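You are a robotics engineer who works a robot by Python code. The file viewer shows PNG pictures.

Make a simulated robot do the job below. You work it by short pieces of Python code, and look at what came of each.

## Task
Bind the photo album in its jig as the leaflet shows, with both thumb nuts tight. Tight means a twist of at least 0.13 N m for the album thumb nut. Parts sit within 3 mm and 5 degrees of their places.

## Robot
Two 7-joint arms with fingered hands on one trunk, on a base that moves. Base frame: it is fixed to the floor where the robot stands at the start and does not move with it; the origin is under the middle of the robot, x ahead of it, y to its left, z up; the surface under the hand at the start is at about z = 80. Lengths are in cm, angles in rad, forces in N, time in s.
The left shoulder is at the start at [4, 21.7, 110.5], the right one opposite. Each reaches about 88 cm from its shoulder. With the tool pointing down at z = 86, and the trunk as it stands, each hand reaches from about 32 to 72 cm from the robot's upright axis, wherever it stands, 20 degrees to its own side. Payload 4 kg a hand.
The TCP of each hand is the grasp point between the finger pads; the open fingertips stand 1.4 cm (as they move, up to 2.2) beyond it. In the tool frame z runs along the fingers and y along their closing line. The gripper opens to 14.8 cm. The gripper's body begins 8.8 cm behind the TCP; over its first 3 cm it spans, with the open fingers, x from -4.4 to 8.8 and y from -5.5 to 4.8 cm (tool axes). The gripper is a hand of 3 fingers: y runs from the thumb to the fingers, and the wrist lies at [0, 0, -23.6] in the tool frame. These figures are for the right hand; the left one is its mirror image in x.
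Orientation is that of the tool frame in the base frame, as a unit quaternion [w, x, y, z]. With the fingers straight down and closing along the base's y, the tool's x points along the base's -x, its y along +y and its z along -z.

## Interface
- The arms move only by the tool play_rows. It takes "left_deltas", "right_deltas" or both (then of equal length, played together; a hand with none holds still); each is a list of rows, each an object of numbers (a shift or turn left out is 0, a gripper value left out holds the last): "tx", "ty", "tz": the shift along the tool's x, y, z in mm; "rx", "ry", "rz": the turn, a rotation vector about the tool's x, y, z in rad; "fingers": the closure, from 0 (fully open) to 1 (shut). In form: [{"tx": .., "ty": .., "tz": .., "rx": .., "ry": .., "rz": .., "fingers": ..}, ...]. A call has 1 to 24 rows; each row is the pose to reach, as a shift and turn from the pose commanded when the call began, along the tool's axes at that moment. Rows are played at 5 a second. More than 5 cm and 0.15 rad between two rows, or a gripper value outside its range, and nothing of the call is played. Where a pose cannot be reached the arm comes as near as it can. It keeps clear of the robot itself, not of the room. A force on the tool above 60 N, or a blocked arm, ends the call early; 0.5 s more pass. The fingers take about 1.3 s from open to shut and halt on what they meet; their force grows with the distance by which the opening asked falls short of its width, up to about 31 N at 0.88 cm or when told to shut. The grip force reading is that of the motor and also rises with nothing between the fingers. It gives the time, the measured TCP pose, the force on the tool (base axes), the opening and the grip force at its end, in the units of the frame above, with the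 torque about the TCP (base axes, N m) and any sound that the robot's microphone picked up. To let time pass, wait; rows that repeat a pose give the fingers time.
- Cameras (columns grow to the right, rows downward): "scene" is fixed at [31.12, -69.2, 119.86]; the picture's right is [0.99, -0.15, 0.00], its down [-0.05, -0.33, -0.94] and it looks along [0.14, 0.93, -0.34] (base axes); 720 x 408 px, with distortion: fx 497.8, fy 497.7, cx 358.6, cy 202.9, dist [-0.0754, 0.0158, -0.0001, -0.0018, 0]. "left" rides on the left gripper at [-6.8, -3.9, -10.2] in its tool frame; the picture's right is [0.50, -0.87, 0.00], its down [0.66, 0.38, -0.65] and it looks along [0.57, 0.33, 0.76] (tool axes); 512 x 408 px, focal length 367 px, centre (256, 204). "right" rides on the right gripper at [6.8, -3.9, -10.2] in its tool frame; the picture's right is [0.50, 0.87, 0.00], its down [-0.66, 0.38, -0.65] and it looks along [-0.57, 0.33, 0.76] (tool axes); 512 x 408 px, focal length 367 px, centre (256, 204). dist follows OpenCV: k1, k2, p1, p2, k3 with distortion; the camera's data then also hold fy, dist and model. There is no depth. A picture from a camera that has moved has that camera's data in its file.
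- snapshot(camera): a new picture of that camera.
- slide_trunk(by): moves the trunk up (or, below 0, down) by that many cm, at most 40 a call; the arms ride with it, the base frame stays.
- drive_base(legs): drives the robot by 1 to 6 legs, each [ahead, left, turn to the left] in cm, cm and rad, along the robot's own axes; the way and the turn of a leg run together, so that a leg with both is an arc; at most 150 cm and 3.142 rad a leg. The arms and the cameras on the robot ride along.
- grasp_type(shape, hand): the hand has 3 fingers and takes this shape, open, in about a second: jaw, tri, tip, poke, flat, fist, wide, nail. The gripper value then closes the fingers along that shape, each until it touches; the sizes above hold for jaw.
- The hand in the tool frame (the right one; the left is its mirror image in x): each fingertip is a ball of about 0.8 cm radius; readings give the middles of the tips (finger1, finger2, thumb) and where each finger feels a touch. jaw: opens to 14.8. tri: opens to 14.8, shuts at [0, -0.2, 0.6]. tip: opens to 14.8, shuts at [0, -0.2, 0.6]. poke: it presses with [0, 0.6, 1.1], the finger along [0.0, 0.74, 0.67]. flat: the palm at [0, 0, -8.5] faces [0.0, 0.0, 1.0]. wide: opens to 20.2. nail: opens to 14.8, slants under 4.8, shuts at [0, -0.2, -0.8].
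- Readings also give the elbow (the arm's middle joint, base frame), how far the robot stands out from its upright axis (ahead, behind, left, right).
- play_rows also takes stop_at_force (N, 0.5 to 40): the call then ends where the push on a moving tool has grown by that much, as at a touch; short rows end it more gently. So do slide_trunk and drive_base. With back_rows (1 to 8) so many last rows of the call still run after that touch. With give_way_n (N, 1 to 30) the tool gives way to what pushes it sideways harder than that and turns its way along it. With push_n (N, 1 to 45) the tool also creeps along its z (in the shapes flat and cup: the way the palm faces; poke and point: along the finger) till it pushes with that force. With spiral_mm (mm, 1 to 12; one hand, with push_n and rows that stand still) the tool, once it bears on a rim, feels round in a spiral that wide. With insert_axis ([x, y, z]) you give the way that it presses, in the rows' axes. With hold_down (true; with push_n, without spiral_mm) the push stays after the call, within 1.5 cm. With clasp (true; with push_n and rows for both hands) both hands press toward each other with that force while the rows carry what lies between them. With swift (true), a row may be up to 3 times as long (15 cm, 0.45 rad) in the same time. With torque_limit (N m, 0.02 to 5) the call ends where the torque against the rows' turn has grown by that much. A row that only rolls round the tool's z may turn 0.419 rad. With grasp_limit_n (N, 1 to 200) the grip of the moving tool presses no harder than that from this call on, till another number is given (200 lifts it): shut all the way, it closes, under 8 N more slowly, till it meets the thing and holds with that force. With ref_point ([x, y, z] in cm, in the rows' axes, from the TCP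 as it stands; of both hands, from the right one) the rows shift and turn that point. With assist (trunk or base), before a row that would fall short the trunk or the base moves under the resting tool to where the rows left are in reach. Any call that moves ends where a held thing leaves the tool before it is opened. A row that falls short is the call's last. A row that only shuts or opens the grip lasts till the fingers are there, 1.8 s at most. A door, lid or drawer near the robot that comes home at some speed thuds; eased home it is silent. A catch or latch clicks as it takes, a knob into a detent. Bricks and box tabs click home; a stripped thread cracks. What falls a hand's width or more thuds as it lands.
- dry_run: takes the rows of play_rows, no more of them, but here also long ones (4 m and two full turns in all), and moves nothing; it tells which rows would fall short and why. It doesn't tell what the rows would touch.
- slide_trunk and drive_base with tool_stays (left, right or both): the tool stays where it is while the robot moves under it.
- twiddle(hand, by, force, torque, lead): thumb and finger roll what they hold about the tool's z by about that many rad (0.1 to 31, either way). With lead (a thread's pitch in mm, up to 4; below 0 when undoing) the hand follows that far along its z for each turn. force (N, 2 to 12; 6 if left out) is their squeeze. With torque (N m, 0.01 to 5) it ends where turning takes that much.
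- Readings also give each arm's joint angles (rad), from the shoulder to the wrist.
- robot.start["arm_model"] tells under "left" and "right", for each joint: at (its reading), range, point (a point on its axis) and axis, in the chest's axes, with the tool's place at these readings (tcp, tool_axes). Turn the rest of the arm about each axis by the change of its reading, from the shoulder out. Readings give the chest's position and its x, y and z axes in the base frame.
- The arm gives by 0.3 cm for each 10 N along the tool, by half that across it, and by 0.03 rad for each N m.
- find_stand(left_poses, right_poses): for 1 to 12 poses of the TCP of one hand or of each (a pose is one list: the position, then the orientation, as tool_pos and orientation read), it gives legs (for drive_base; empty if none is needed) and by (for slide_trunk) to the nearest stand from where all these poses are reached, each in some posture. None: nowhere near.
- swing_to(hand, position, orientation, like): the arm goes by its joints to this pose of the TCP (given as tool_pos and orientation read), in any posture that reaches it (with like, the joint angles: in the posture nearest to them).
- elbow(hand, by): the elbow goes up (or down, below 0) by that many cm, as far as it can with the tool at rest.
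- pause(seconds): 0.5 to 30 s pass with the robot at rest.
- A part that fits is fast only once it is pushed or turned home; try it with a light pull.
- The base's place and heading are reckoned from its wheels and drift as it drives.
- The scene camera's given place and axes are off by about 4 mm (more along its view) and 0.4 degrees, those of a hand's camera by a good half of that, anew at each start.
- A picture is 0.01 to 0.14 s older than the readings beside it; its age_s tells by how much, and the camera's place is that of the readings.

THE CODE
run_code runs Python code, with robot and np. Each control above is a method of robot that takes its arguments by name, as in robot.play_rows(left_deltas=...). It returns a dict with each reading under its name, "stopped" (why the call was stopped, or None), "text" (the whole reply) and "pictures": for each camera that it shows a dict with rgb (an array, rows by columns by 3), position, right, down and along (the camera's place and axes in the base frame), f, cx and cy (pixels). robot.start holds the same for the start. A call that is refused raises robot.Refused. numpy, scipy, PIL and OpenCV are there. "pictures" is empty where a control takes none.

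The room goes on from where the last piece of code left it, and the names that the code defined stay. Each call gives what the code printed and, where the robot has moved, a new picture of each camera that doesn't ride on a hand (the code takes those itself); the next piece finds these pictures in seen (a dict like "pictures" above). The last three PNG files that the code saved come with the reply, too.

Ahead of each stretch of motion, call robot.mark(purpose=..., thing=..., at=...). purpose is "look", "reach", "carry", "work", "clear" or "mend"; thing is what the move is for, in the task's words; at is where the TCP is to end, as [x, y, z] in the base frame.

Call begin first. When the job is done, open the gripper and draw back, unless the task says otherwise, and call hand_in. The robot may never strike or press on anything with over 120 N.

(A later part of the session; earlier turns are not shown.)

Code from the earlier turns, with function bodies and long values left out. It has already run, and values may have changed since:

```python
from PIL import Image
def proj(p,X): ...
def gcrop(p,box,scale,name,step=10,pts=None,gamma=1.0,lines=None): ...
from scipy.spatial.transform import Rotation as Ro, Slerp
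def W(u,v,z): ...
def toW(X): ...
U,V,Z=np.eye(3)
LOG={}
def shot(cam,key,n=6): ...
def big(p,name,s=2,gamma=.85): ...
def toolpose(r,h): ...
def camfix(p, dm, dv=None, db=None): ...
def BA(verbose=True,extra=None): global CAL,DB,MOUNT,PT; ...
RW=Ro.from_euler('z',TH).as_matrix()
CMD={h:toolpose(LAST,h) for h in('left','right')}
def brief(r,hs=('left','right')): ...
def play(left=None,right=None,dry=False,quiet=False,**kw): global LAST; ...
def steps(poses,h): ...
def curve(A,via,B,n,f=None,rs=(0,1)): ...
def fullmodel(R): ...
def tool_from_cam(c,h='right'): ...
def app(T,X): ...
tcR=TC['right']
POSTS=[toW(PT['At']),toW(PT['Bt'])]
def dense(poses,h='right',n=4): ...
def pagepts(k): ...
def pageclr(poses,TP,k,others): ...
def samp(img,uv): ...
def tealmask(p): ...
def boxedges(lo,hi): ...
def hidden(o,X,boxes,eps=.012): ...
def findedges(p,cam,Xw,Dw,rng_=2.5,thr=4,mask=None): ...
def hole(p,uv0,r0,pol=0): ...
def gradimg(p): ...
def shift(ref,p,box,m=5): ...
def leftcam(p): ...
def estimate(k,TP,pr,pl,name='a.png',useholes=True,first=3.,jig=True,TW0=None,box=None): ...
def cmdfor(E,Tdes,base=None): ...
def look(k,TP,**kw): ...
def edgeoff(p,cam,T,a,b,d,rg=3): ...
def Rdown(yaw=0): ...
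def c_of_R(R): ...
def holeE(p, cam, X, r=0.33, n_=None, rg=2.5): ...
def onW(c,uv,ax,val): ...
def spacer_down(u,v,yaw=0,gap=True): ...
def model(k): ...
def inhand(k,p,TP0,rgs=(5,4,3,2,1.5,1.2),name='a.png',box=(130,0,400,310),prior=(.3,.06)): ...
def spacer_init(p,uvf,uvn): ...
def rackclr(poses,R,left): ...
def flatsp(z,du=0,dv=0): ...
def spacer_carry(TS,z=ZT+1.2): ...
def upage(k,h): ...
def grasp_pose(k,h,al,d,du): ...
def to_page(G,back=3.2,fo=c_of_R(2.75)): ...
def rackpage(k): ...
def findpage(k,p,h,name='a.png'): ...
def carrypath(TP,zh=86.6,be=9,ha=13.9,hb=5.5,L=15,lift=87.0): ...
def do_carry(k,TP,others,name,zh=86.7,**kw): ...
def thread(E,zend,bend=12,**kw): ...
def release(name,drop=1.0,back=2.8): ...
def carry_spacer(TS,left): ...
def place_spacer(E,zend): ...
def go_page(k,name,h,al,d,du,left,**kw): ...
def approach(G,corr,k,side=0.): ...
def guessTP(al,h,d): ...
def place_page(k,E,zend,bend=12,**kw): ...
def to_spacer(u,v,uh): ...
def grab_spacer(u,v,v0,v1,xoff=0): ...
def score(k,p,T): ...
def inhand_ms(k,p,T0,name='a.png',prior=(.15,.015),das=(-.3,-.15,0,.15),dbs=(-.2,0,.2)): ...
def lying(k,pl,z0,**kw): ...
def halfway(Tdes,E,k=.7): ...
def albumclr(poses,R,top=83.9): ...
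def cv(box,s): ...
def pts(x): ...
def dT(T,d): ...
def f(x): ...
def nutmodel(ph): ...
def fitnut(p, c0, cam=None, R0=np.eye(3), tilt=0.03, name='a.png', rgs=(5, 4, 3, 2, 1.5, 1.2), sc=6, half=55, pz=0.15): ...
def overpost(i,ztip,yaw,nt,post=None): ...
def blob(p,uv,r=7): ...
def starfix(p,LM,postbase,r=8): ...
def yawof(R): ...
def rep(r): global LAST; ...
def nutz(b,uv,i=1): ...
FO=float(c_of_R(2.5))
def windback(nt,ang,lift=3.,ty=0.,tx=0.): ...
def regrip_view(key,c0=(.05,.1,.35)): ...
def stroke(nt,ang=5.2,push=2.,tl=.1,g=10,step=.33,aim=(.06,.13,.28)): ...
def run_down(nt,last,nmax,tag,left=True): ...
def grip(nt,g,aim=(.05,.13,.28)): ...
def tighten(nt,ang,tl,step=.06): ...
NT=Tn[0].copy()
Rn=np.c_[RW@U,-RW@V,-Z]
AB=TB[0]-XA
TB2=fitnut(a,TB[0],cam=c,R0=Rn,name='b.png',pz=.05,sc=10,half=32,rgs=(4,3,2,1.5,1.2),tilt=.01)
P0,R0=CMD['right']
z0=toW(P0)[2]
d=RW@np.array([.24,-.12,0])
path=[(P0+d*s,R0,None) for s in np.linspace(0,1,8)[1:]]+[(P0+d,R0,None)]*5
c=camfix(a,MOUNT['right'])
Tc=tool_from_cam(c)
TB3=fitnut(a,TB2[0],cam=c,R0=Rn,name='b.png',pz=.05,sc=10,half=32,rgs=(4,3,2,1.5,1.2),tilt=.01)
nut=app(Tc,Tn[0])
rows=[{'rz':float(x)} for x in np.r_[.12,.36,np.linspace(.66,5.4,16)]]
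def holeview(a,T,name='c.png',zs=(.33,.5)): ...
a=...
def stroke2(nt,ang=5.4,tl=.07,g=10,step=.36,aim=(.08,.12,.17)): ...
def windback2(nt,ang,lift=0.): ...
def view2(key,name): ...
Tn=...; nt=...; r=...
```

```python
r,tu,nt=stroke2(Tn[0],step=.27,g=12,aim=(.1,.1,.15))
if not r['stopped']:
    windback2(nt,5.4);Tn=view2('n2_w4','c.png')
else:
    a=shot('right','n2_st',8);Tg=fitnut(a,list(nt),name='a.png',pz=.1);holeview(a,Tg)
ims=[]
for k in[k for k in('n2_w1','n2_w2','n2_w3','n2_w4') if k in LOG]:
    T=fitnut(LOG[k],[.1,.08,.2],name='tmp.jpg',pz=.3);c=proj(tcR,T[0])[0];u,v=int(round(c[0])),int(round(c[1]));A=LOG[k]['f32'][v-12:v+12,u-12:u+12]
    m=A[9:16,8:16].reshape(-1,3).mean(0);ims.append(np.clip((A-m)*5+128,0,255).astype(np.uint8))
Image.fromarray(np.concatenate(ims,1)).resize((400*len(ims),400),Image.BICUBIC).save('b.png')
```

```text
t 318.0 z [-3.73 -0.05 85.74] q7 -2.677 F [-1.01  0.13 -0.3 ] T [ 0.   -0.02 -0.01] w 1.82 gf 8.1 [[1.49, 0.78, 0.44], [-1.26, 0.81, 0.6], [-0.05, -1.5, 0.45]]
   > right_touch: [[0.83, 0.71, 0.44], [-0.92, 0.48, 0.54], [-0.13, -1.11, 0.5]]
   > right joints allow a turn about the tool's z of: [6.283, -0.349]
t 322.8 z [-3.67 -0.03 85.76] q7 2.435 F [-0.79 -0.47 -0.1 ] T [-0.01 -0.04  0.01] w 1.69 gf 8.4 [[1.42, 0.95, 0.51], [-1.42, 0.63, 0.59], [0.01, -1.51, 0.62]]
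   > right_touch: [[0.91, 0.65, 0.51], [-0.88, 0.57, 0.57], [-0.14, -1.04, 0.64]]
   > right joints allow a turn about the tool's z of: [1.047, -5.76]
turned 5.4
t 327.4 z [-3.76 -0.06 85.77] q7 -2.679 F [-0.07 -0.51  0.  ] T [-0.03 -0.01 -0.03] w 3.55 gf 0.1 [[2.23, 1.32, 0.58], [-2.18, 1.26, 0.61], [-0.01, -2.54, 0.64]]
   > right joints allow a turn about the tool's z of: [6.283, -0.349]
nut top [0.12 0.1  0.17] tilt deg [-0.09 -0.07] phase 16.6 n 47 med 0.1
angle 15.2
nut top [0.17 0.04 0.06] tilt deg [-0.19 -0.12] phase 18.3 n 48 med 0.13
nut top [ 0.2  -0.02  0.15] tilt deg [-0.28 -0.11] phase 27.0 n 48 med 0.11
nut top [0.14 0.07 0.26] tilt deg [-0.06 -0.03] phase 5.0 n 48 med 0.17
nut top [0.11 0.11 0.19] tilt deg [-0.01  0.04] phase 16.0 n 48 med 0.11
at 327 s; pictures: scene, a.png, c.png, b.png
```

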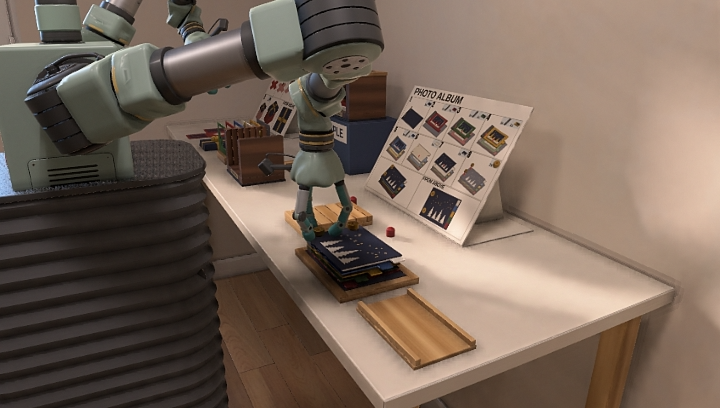

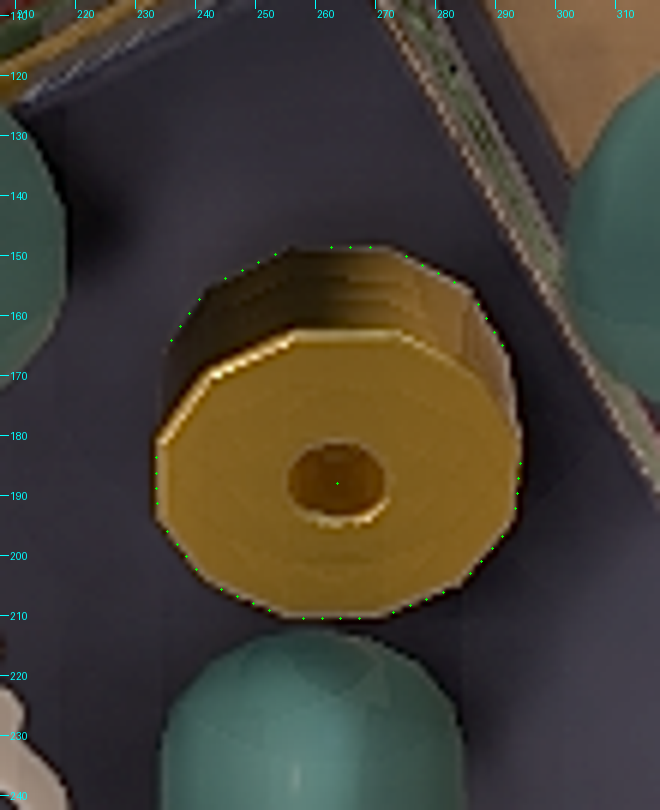

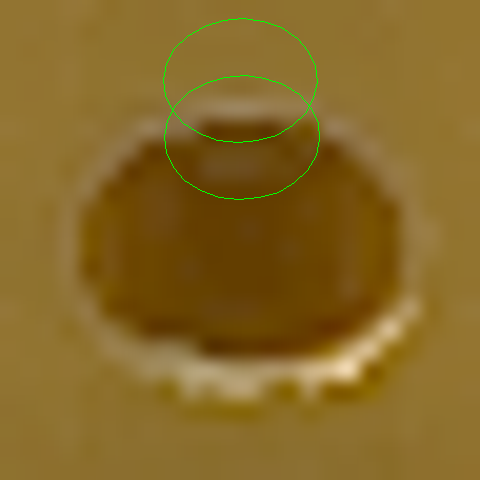

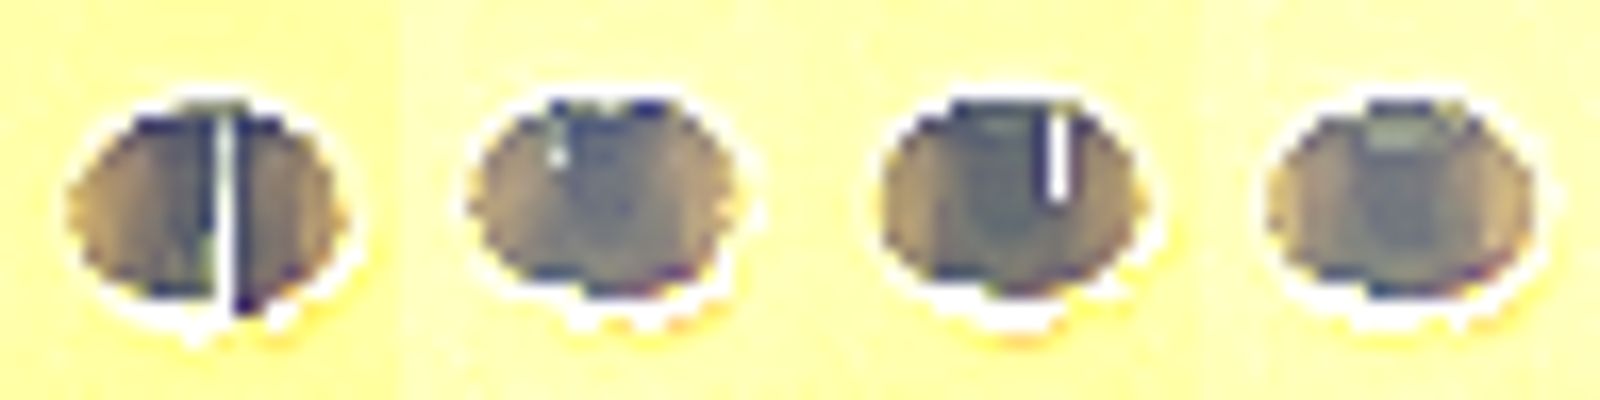

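```python
nt=Tn[0].copy()
r=robot.play_rows(right_deltas=[{'fingers':1.0}]*2,grasp_limit_n=18);rep(r)
y0=yawof(CMD['right'][1])
rows=[{'rz':float(x)} for x in np.r_[.12,np.linspace(.36,5.4,23)]]
r=robot.play_rows(right_deltas=rows,ref_point=[float(nt[0]),float(nt[1]),0.],torque_limit=.06);rep(r)
print('turned',np.radians((y0-yawof(CMD['right'][1])+5)%360-5))
a=shot('right','n2_st',8);Tg=fitnut(a,list(nt),name='a.png',pz=.1);holeview(a,Tg);print('angle',round((yawof(CMD['right'][1])-fitnut.ph)%30,1),'phase',fitnut.ph)
```

```text
t 328.8 z [-3.77 -0.06 85.74] q7 -2.676 F [-0.13 -0.38  0.1 ] T [0.02 0.02 0.02] w 1.57 gf 13.3 [[1.46, 0.8, 0.63], [-1.45, 0.73, 0.6], [0.01, -1.37, 0.65]]
   > right_mean force: [-0.23, 0.02, 0.24]
   > right_touch: [[1.0, 0.68, 0.5], [-1.01, 0.54, 0.61], [-0.11, -0.98, 0.6]]
   > right joints allow a turn about the tool's z of: [6.283, -0.349]
t 334.6 z [-3.72 -0.04 85.66] q7 2.426 F [-0.86 -1.61 -0.3 ] T [-0.   -0.01  0.08] w 1.72 gf 17.8 [[1.43, 0.84, 0.45], [-1.49, 0.92, 0.49], [0.0, -1.26, 0.49]]
   > right_touch: [[0.9, 0.75, 0.41], [-0.91, 0.63, 0.5], [-0.15, -0.81, 0.52]]
   > right joints allow a turn about the tool's z of: [1.047, -5.76]
   > stopped in row 24 (right hand): the torque grew by the amount asked; the commanded pose is now the measured one
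turned 5.401137460482991
nut top [0.01 0.16 0.14] tilt deg [0.   0.06] phase 17.2 n 22 med 0.07
angle 5.1 phase 17.19129739613824
at 335 s; pictures: scene, a.png, c.png
```

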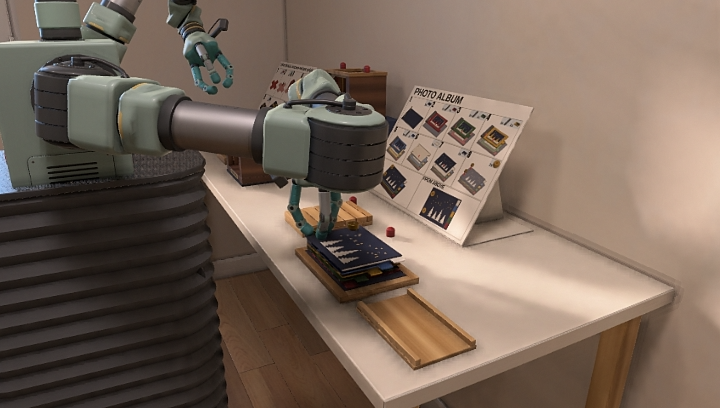

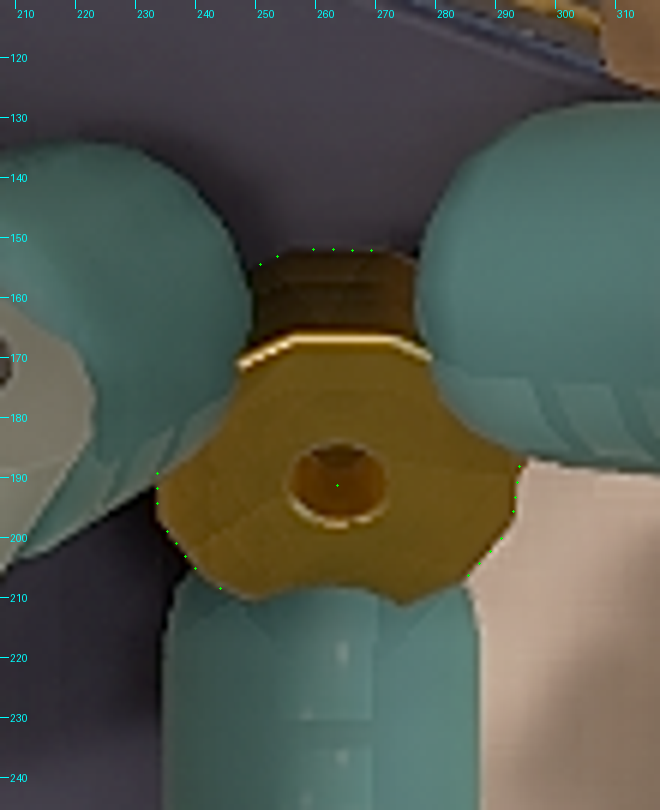

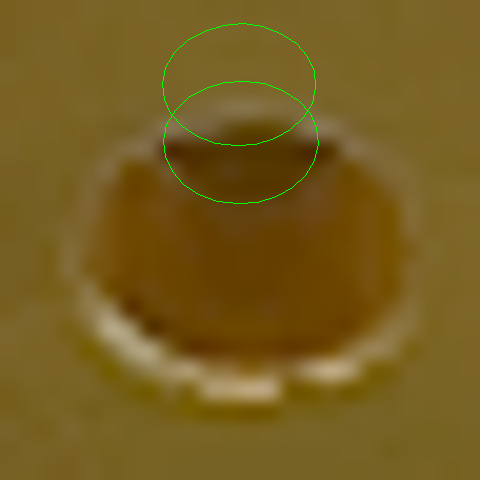

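```python
nt=np.array([.06,.13,.14])
r=tighten(nt,.6,.10,step=.04)
a=shot('right','n2_t1',8);Tg=fitnut(a,list(nt),name='a.png',pz=.1);print('angle',round((yawof(CMD['right'][1])-fitnut.ph)%30,1),'phase',fitnut.ph)
```

```text
t 339.3 z [-3.63  0.05 85.75] q7 2.95 F [ 3.11  2.01 -0.3 ] T [ 0.03 -0.02  0.12] w 1.71 gf 17.8 [[0.96, 1.19, 0.52], [-1.28, 0.81, 0.53], [0.01, -1.46, 0.51]]
   > right_touch: [[0.72, 0.73, 0.49], [-0.9, 0.5, 0.42], [0.05, -0.97, 0.53]]
   > right joints allow a turn about the tool's z of: [0.349, -6.283]
turned deg 34.1
nut top [0.11 0.03 0.16] tilt deg [0.19 0.26] phase 10.4 n 26 med 0.13
angle 7.9 phase 10.365565436207268
at 339 s; pictures: scene, a.png
```

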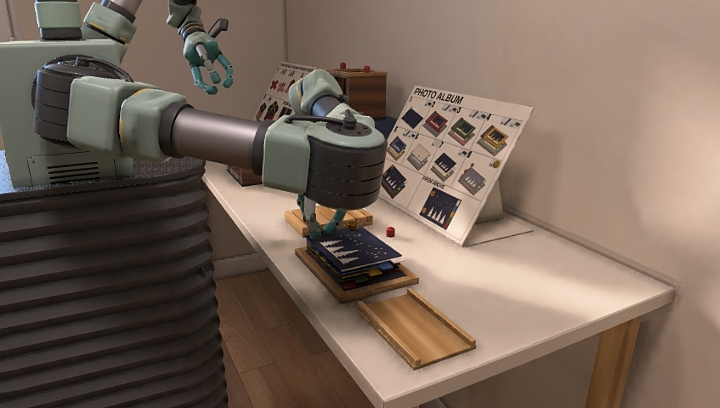

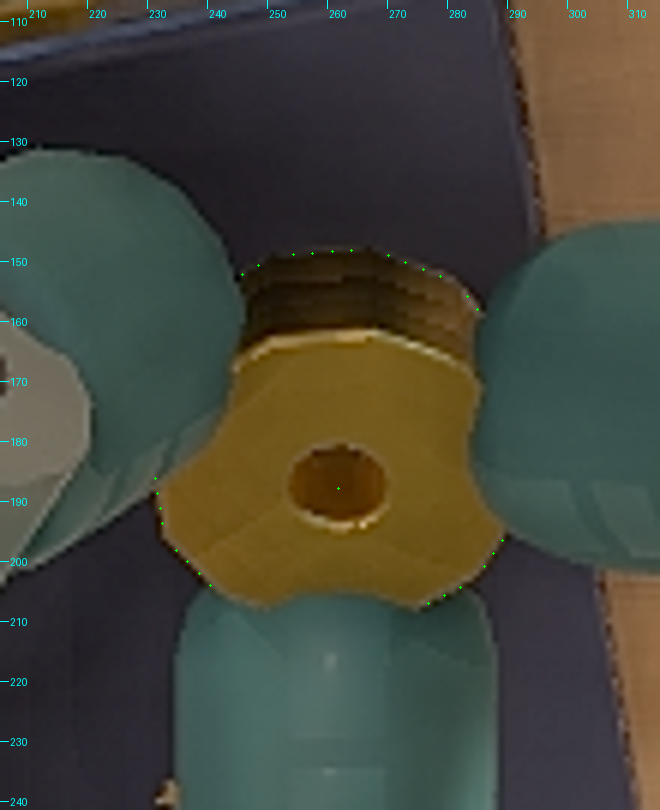

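```python
windback2((.08,.08),1.69)
Tn=view2('n2_w5','c.png');big(LOG['n2_w5'],'b.png')
```

```text
t 342.2 z [-3.51  0.14 85.78] q7 1.422 F [-1.2  0.2  0.3] T [ 0.02  0.03 -0.01] w 3.49 gf 0.1 [[2.21, 1.27, 0.57], [-2.18, 1.32, 0.51], [0.07, -2.46, 0.54]]
   > right_touch: [[2.26, 0.99, 1.54], -, -]
   > right joints allow a turn about the tool's z of: [2.094, -4.538]
nut top [0.09 0.04 0.27] tilt deg [0.01 0.02] phase 16.1 n 44 med 0.13
angle 9.1
at 342 s; pictures: scene, a.png, c.png, b.png
```

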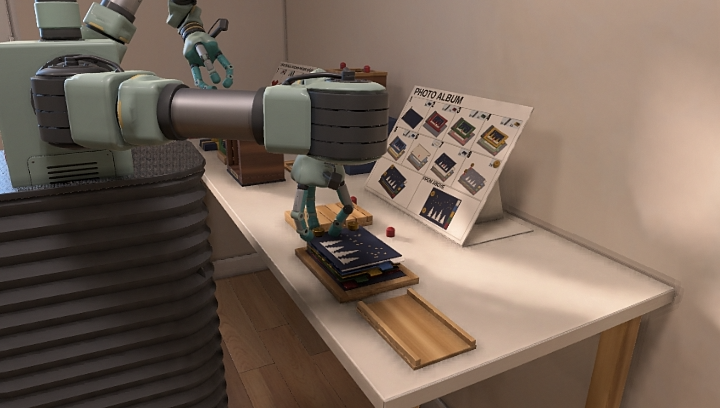

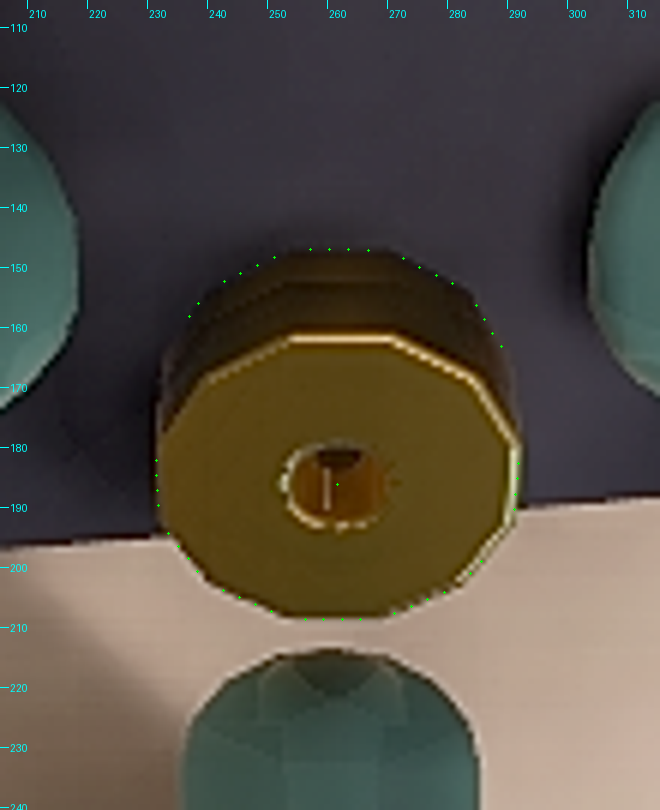

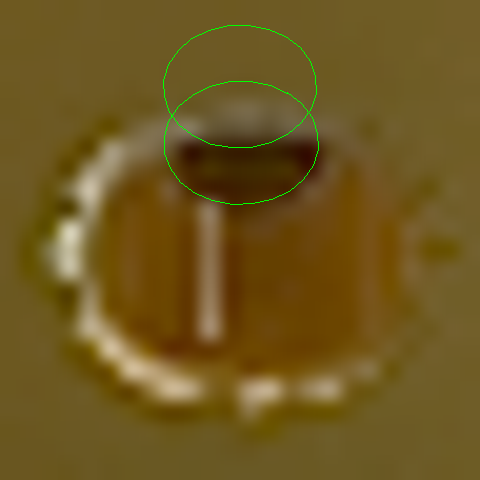

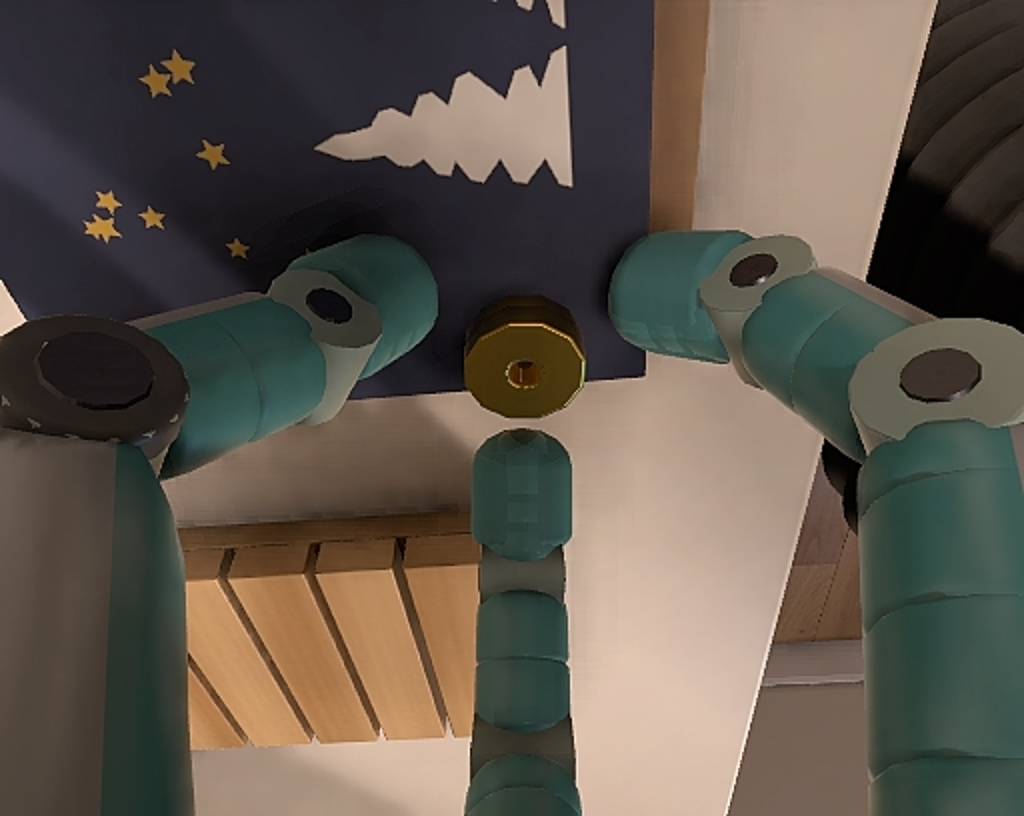

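```python
r=robot.play_rows(right_deltas=[{'fingers':.84},{'tz':.8,'ty':-.6,'fingers':1.0},{'tz':1.1,'ty':-.6,'fingers':1.0},{'tz':1.1,'ty':-.6},{'tz':1.1,'ty':-.6},{'tz':1.1,'ty':-.6},{'tz':1.1,'ty':-.6}],grasp_limit_n=23);rep(r)
def see(key,name='a.png'):
    a=shot('right',key,8);T=fitnut(a,[.05,.13,.14],name=name,pz=.1);print('angle',round((yawof(CMD['right'][1])-fitnut.ph)%30,1));return T
Tg=see('n2_t2','b.png')
r=tighten(Tg[0],.25,.19,step=.04)
Tg=see('n2_t3')
```

```text
t 343.9 z [-3.69 -0.   85.63] q7 1.424 F [-2.28 -0.18 -0.3 ] T [ 0.02 -0.01  0.03] w 2.34 gf 22.8 [[1.27, 0.76, 0.38], [-1.31, 0.79, 0.35], [-0.04, -1.52, 0.39]]
   > right_mean force: [-1.11, -0.96, -0.34]
   > right_touch: [[0.88, 0.65, 0.42], [-1.01, 0.46, 0.38], [-0.12, -0.97, 0.44]]
   > right joints allow a turn about the tool's z of: [2.094, -4.538]
nut top [-0.09 -0.02  0.2 ] tilt deg [ 0.3  -0.01] phase 18.1 n 22 med 0.21
angle 6.8
t 345.7 z [-3.56  0.12 85.63] q7 1.648 F [0.45 1.96 0.2 ] T [-0.05 -0.    0.12] w 2.29 gf 23.2 [[1.27, 0.76, 0.38], [-1.06, 0.99, 0.32], [-0.04, -1.52, 0.39]]
   > right_touch: [[1.03, 0.44, 0.46], [-0.82, 0.59, 0.26], [0.08, -1.1, 0.37]]
   > right joints allow a turn about the tool's z of: [1.92, -4.887]
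turned deg 13.8
nut top [ 0.01 -0.07  0.21] tilt deg [0.21 0.11] phase 1.7 n 23 med 0.19
angle 9.3
at 346 s; pictures: scene, b.png, a.png
```

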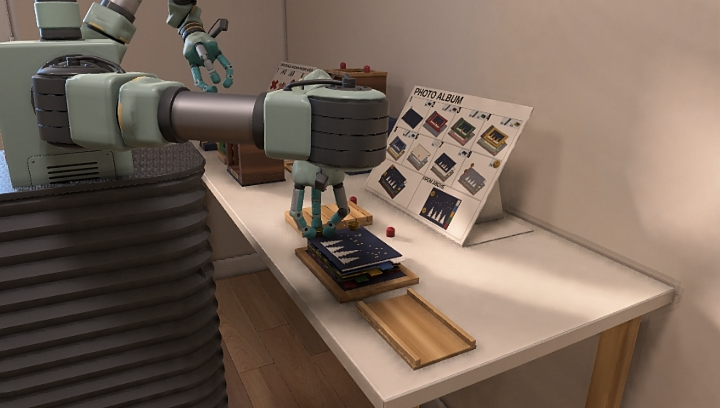

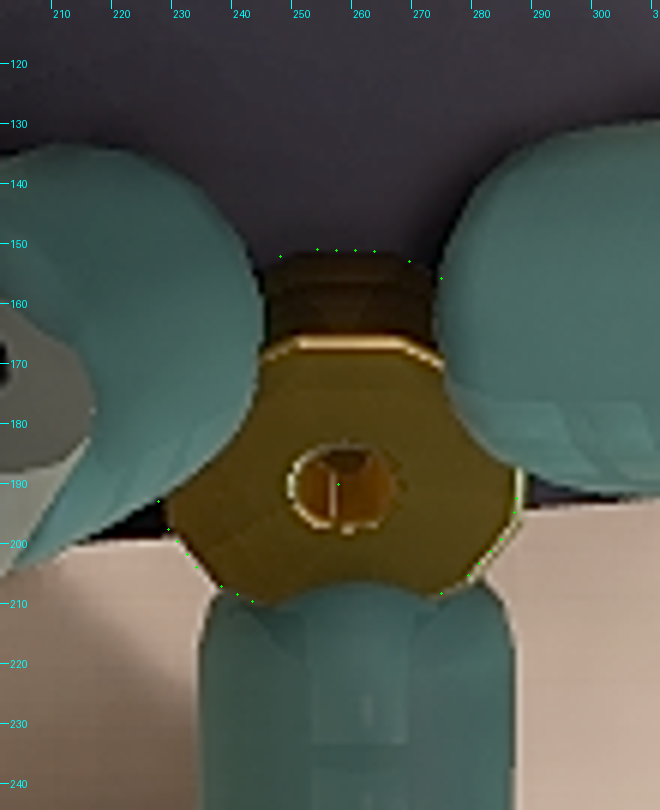

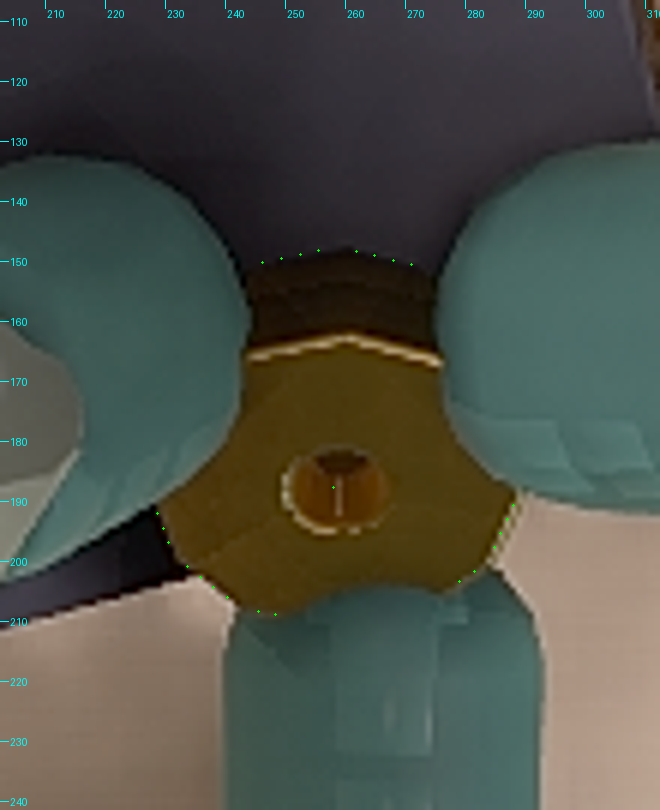

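```python
r=tighten((0.,.02),.52,.08,step=.13)
Tg=see('n2_t4')
```

```text
t 347.1 z [-3.58  0.11 85.62] q7 1.988 F [1.43 2.37 0.2 ] T [-0.04  0.    0.17] w 2.31 gf 23.3 [[1.27, 0.76, 0.38], [-1.15, 0.89, 0.29], [-0.04, -1.56, 0.43]]
   > right_touch: [[0.93, 0.34, 0.47], [-0.81, 0.57, 0.22], [0.15, -1.0, 0.37]]
   > right joints allow a turn about the tool's z of: [1.396, -5.236]
   > stopped in row 4 (right hand): the torque grew by the amount asked; the commanded pose is now the measured one
turned deg 21.6
nut top [ 0.06 -0.09  0.11] tilt deg [-0.01 -0.23] phase 28.9 n 23 med 0.09
angle 20.5
at 347 s; pictures: scene, a.png
```

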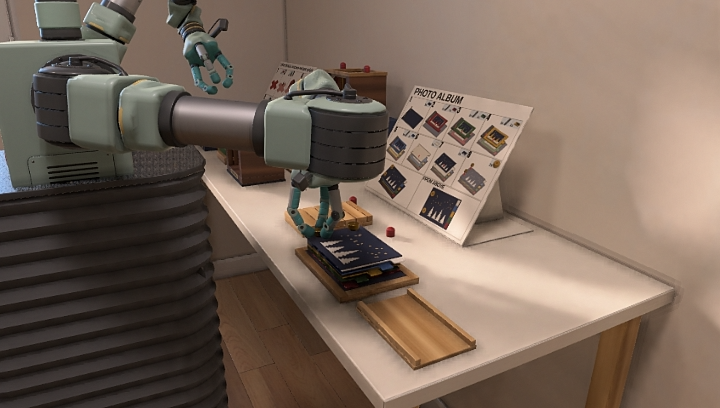

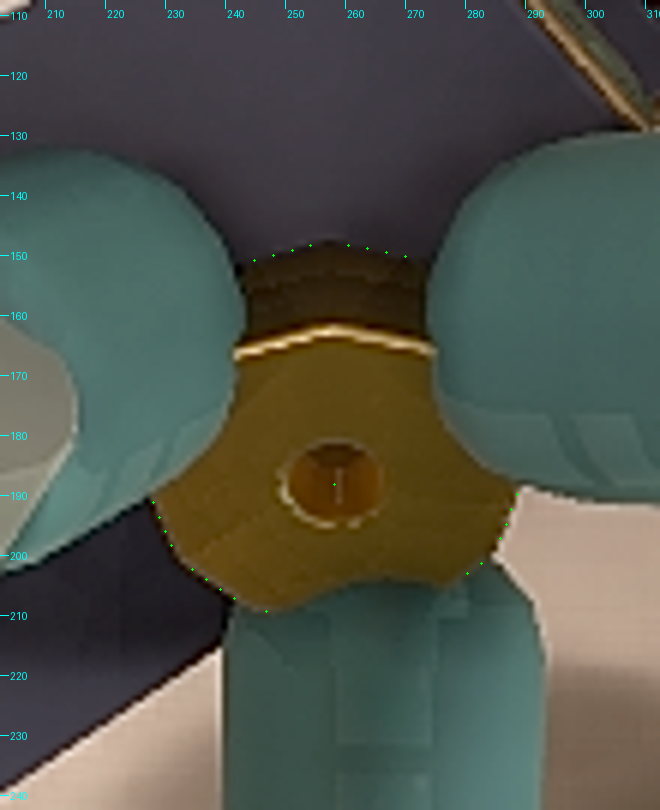

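```python
r=tighten((0.03,-.03),.24,.07,step=.12)
Ts=[(RW.T@np.array(r['right_torque']))[2]]
for i in range(2):
    r=robot.pause(seconds=.5);Ts.append((RW.T@np.array(r['right_torque']))[2])
rep(r);print(Ts,np.mean(Ts));print([l for l in r['text'].split('\n') if 'right' in l or ':' not in l])
Tg=see('n2_t5')
```

```text
t 348.3 z [-3.57  0.15 85.63] q7 2.133 F [-0.18  2.28  0.9 ] T [-0.01 -0.03  0.27] w 2.3 gf 23.1 [[1.25, 0.77, 0.36], [-1.15, 0.73, 0.3], [-0.04, -1.56, 0.43]]
   > right_touch: [[0.77, 0.46, 0.46], [-0.93, 0.49, 0.32], [0.08, -1.14, 0.34]]
   > right joints allow a turn about the tool's z of: [1.222, -5.411]
   > stopped in row 2 (right hand): the torque grew by the amount asked; the commanded pose is now the measured one
turned deg 9.5
t 349.3 z [-3.58  0.16 85.64] q7 2.131 F [0.52 2.15 1.3 ] T [-0.01  0.03  0.27] w 2.3 gf 23.2 [[1.25, 0.77, 0.36], [-1.3, 0.8, 0.35], [-0.04, -1.56, 0.43]]
   > right_mean force: [-1.02, 2.12, 1.02]
   > right_touch: [[0.78, 0.44, 0.45], [-0.95, 0.44, 0.37], [0.12, -1.22, 0.38]]
[np.float64(0.27), np.float64(0.3), np.float64(0.27)] 0.28
['right_tool_pos: [37.06, 14.97, 85.64]', 'right_orientation: [-0.004, -0.251, 0.968, -0.003]', 'right_ft_force: [-0.2, 2.2, 1.3]', 'right_mean force: [-1.02, 2.12, 1.02]', 'right_torque: [-0.02, 0.02, 0.27]', 'right_width: 2.3', 'right_finger_force: 23.2', 'right_shape: jaw', 'right_fingertips: [[1.25, 0.77, 0.36], [-1.3, 0.8, 0.35], [-0.04, -1.56, 0.43]]', 'right_touch: [[0.78, 0.44, 0.45], [-0.95, 0.44, 0.37], [0.12, -1.22, 0.38]]', 'right_joint angles: [1.456, 0.757, -1.471, 2.178, -2.293, 2.011, 2.131]', 'right_elbow: [38.11, -12.98, 107.63]']
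nut top [ 0.05 -0.15  0.12] tilt deg [ 0.06 -0.09] phase 1.0 n 22 med 0.12
angle 9.3
at 349 s; pictures: scene, a.png
```

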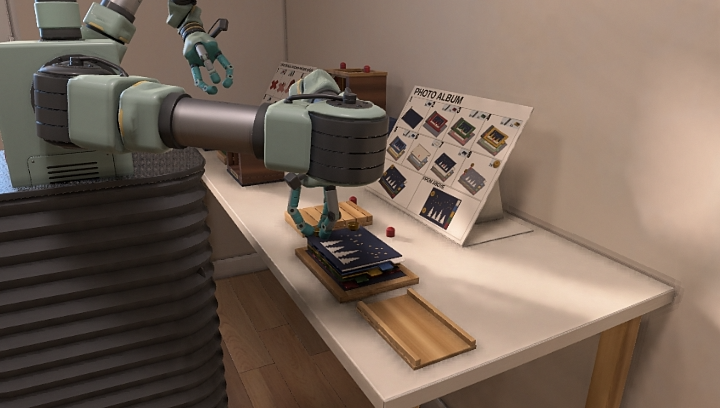

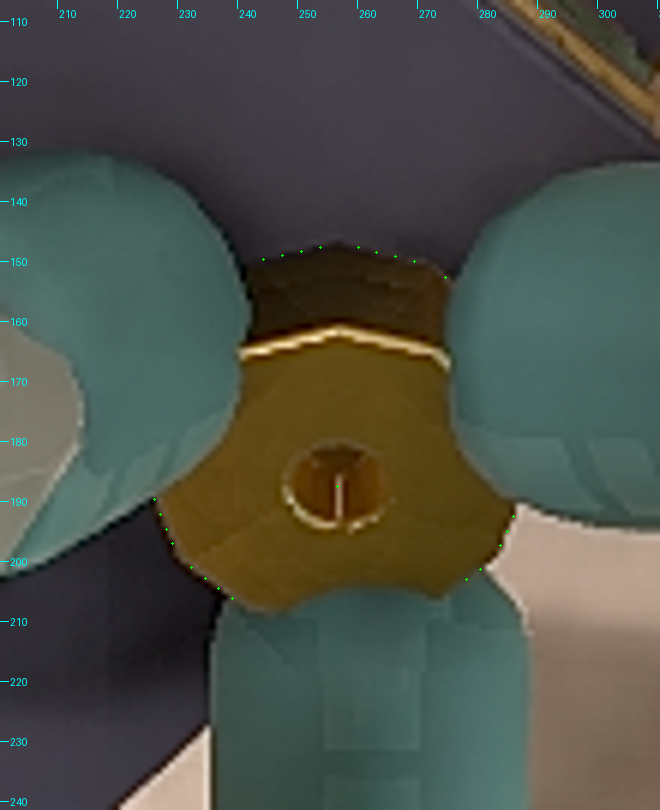

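```python
P0,R0=CMD['right'];print(yawof(R0));R1=Rdown(257)
wA=toW(P0+R0@np.array([.05,-.1,0]));gB=W(wA[0]+7.0,wA[1]-.0,85.9)-R1@np.array([.03,.03,0])
Rs=lambda s:Slerp([0,1],Ro.from_matrix([R0,R1]))(s).as_matrix()
robot.mark(purpose='clear',thing='second thumb nut',at=[float(x) for x in P0+Z*2.4])
r=play(right=[(P0+Z*.1,R0,.86),(P0+Z*.25,R0,FO),(P0+Z*.8,R0,FO),(P0+Z*1.9,R0,FO)],quiet=True)
robot.mark(purpose='reach',thing='first thumb nut',at=[float(x) for x in gB])
A_=CMD['right'];top=np.r_[gB[:2],87.7]
path=curve(A_,[A_[0]+Z*1.3,top+Z*1.2],(top,R1),9,FO,(0,1))+[(gB+Z*1.0,R1,FO),(gB+Z*.35,R1,FO),(gB,R1,FO)]
m=fullmodel(2.5);cl_=[]
for p in dense(path):
    Pw=toW(m[:,:3]@p[1].T+p[0]);cl_.append(min((np.hypot(np.clip(np.hypot(Pw[:,0]-u,Pw[:,1]-wA[1])-1.1,0,None),np.clip(Pw[:,2]-85.6,0,None))-m[:,3]).min() for u in(wA[0],wA[0]+7)))
print(steps(path,'right'),min(cl_))
r=play(right=path,dry=True)
if 'every row' in r['text'] and min(cl_)>.25:
    r=play(right=path[:9],quiet=True)
    a=shot('right','n1_ba',10);c=camfix(a,MOUNT['right']);Tc=tool_from_cam(c);Tn=fitnut(a,[0,0,Tc[0][2]-85.58],name='a.png',pz=.1,rgs=(8,6,4,3,2,1.5,1.2));big(a,'b.png');brief(r,['right']);print((yawof(toolpose(r,'right')[1])-fitnut.ph)%30)
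```

```text
-169.62798852471985
(np.float64(1.162893042966298), 0.12921091515889382) 0.45898861323105666
every row is in reach
right fingertips at the last pose, as now bent (base frame): [[42.7, 14.7, 85.4], [42.4, 19.0, 85.4], [46.3, 17.2, 85.3]]
nut top [0.08 0.04 2.12] tilt deg [-0.24 -0.11] phase 3.4 n 41 med 0.11
t 353.2 stopped None
right W [ 3.5  -0.08 87.59] err [ 0.07 -0.16 -0.11] [ 0.01 -0.26 -0.27] F [0.13 0.38 0.  ] T [-0.03  0.01 -0.01] w 3.61 gf 0.2
   q [1.642, 0.695, -1.651, 1.909, -2.119, 1.841, 0.853] elbow [ -9.63 -24.95 112.95] tips [[2.21, 1.31, 0.47], [-2.21, 1.17, 0.64], [0.02, -2.57, 0.59]]
   > right joints allow a turn about the tool's z of: [2.618, -4.014]
13.356082916635387
at 353 s; pictures: scene, a.png, b.png
```

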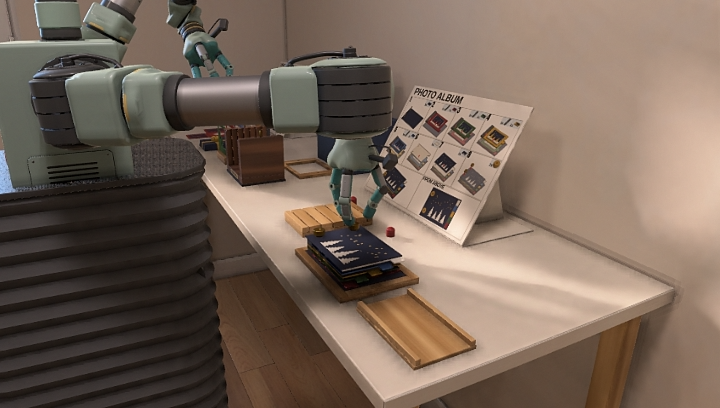

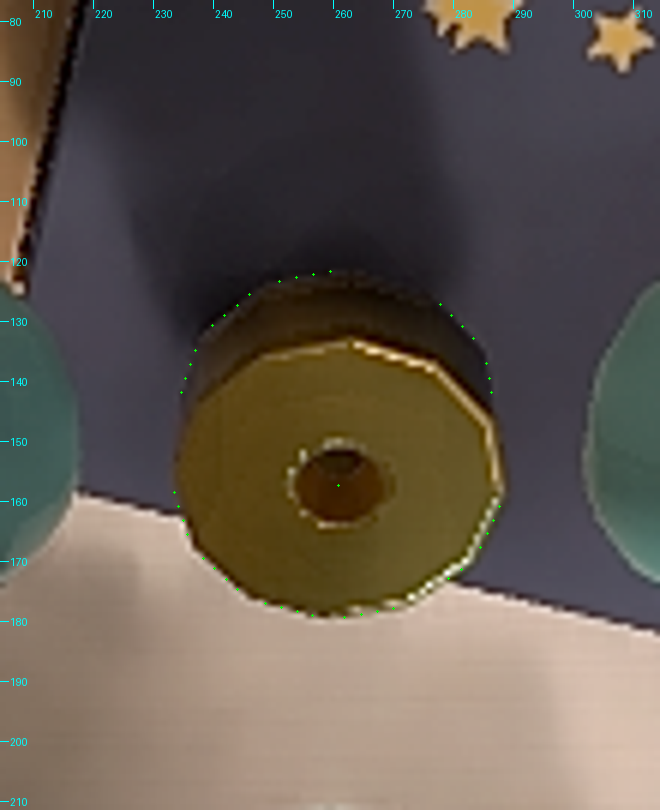

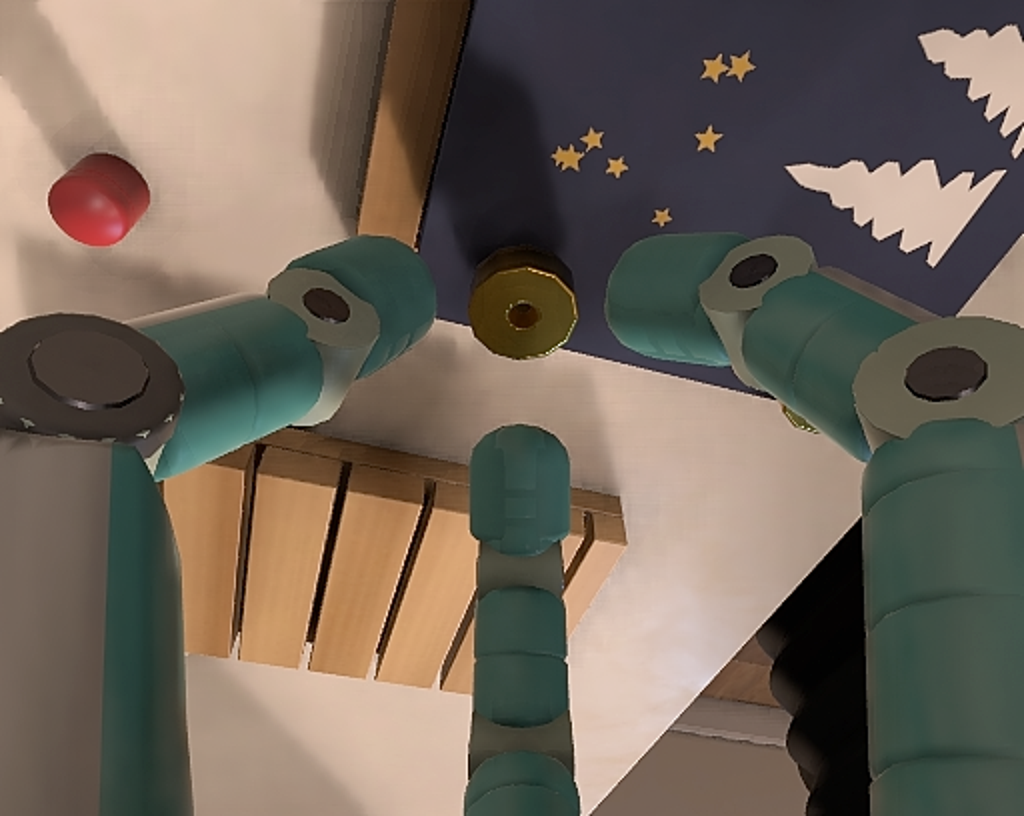

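```python
dz=(Tn[0][2]-.33)*10;b_={'tx':.4,'ty':.2}
r=robot.play_rows(right_deltas=[dict(b_,tz=float(dz*s)) for s in(.3,.65,.9,1.)]+[dict(b_,tz=float(dz))]);rep(r)
a=shot('right','n1_bb',10);Tn=fitnut(a,[.04,.02,.3],name='b.png',pz=.3)
d=(Tn[0]-np.array([0.02,0.0,.14]))*10;d[:2]=np.where(np.abs(d[:2])>1.0,d[:2],0);d[2]=np.clip(d[2],0,2.6);b_={'tx':float(d[0]),'ty':float(d[1]),'tz':float(d[2])};print(d)
r=robot.play_rows(right_deltas=[dict(b_,tz=float(max(0,d[2]-1.1)),fingers=.84),dict(b_,tz=float(max(0,d[2]-.3)),fingers=1.0)]+[dict(b_,fingers=1.0)]*5,grasp_limit_n=23);rep(r)
Tg=see('n1_bc')
```

```text
t 354.5 z [ 3.45 -0.27 86.01] q7 0.871 F [-0.6  -0.22  0.3 ] T [-0.01 -0.02  0.02] w 3.61 gf 0.0 [[2.21, 1.31, 0.47], [-2.21, 1.17, 0.64], [0.02, -2.57, 0.59]]
   > right joints allow a turn about the tool's z of: [2.618, -4.014]
nut top [-0.04  0.02  0.4 ] tilt deg [-0.41 -0.16] phase 3.4 n 46 med 0.16
[0.  0.  2.6]
t 357.5 z [ 3.37 -0.1  85.72] q7 0.873 F [2.19 2.11 0.1 ] T [ 0.27  0.07 -0.13] w 1.78 gf 23.2 [[1.35, 0.66, 0.37], [-1.61, 0.97, 0.62], [-0.05, -1.35, 0.5]]
   > right_mean force: [0.64, 1.21, 0.27]
   > right_touch: [[0.84, 0.51, 0.38], [-1.16, 1.2, 1.51], [-0.1, -1.02, 0.53]]
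   > right joints allow a turn about the tool's z of: [2.618, -4.014]
nut top [-0.02  0.04  0.18] tilt deg [ 0.04 -0.1 ] phase 0.4 n 28 med 0.13
angle 16.0
at 358 s; pictures: scene, b.png, a.png
```

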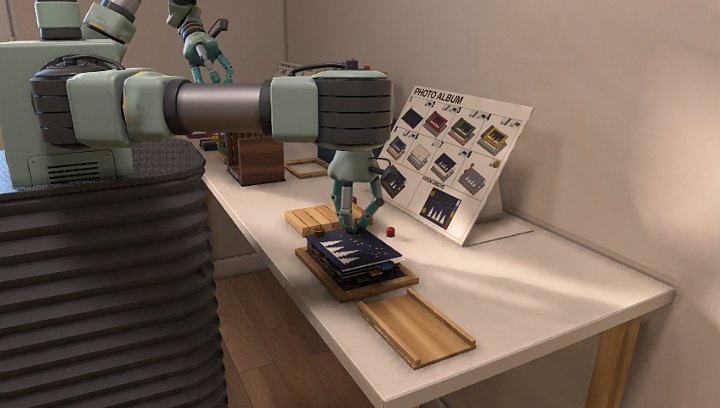

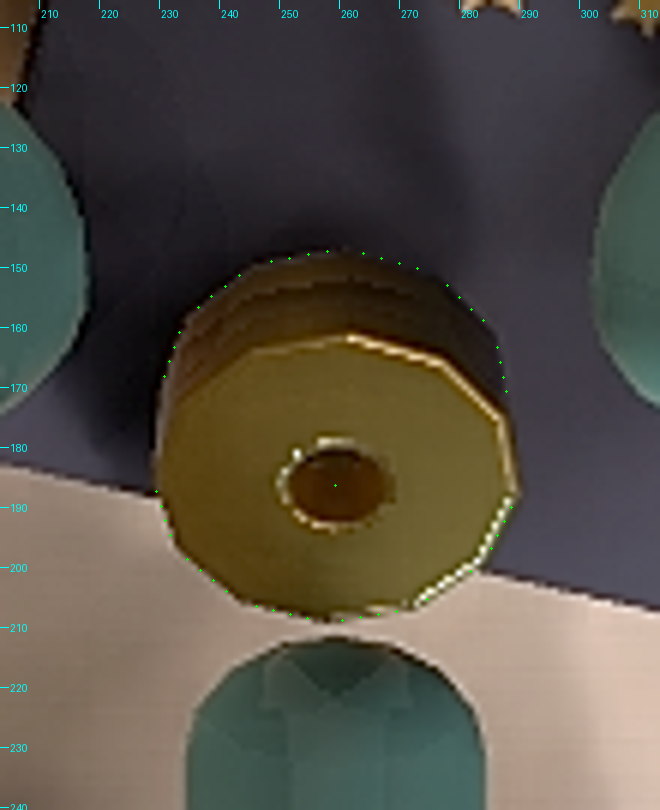

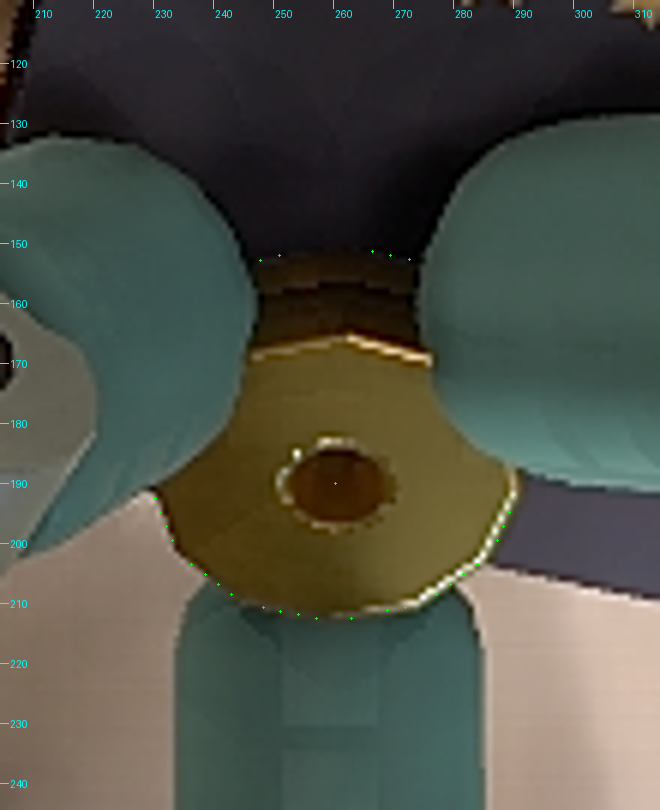

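```python
robot.mark(purpose='mend',thing='first thumb nut',at=[float(x) for x in CMD['right'][0]])
fo2=float(c_of_R(2.35))
r=robot.play_rows(right_deltas=[{'tz':-.8,'fingers':fo2},{'tz':-2.,'fingers':fo2},{'tz':-2.,'rz':-.14},{'tz':-2.,'rz':-.45},{'tz':-2.,'rz':-.75},{'tz':-2.,'rz':-.75}],ref_point=[-.02,.04,0.]);rep(r)
a=shot('right','n1_bd',10);Tn=fitnut(a,[0,.03,.35],name='b.png',pz=.3);print('angle',(yawof(CMD['right'][1])-fitnut.ph)%30,yawof(CMD['right'][1]))
d=(Tn[0]-np.array([0.02,0.03,.17]))*10;d[:2]=np.where(np.abs(d[:2])>1.2,d[:2],0);d[2]=np.clip(d[2],0,2.4);b_={'tx':float(d[0]),'ty':float(d[1]),'tz':float(d[2])};print(d)
robot.mark(purpose='work',thing='first thumb nut',at=[float(x) for x in CMD['right'][0]-Z*.2])
r=robot.play_rows(right_deltas=[dict(b_,tz=float(max(0,d[2]-1.1)),fingers=.86),dict(b_,tz=float(max(0,d[2]-.3)),fingers=1.0)]+[dict(b_,fingers=1.0)]*5,grasp_limit_n=23);rep(r)
Tg=see('n1_be')
```

```text
t 360.1 z [ 3.37 -0.17 85.74] q7 0.157 F [ 0.28 -0.1  -0.4 ] T [0.   0.   0.03] w 3.33 gf 0.2 [[2.08, 1.22, 0.61], [-2.07, 1.21, 0.54], [-0.02, -2.35, 0.55]]
   > right joints allow a turn about the tool's z of: [3.316, -3.142]
nut top [-0.08 -0.08  0.31] tilt deg [-0.55 -0.7 ] phase 16.0 n 48 med 0.27
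angle 13.488907394875213 -60.53649536619264
[0.   0.   1.36]
t 363.0 z [ 3.41 -0.01 85.65] q7 0.159 F [-0.57 -0.44 -0.2 ] T [ 0.04 -0.01  0.03] w 2.26 gf 20.6 [[1.31, 0.72, 0.37], [-1.45, 0.9, 0.39], [0.03, -1.51, 0.39]]
   > right_mean force: [0.28, -1.0, 0.08]
   > right_touch: [[0.79, 0.43, 0.38], [-1.01, 0.54, 0.38], [-0.03, -1.15, 0.32]]
   > right joints allow a turn about the tool's z of: [3.316, -3.142]
nut top [-0.1  -0.12  0.21] tilt deg [0.24 0.32] phase 16.0 n 24 med 0.15
angle 13.5
at 363 s; pictures: scene, b.png, a.png
```

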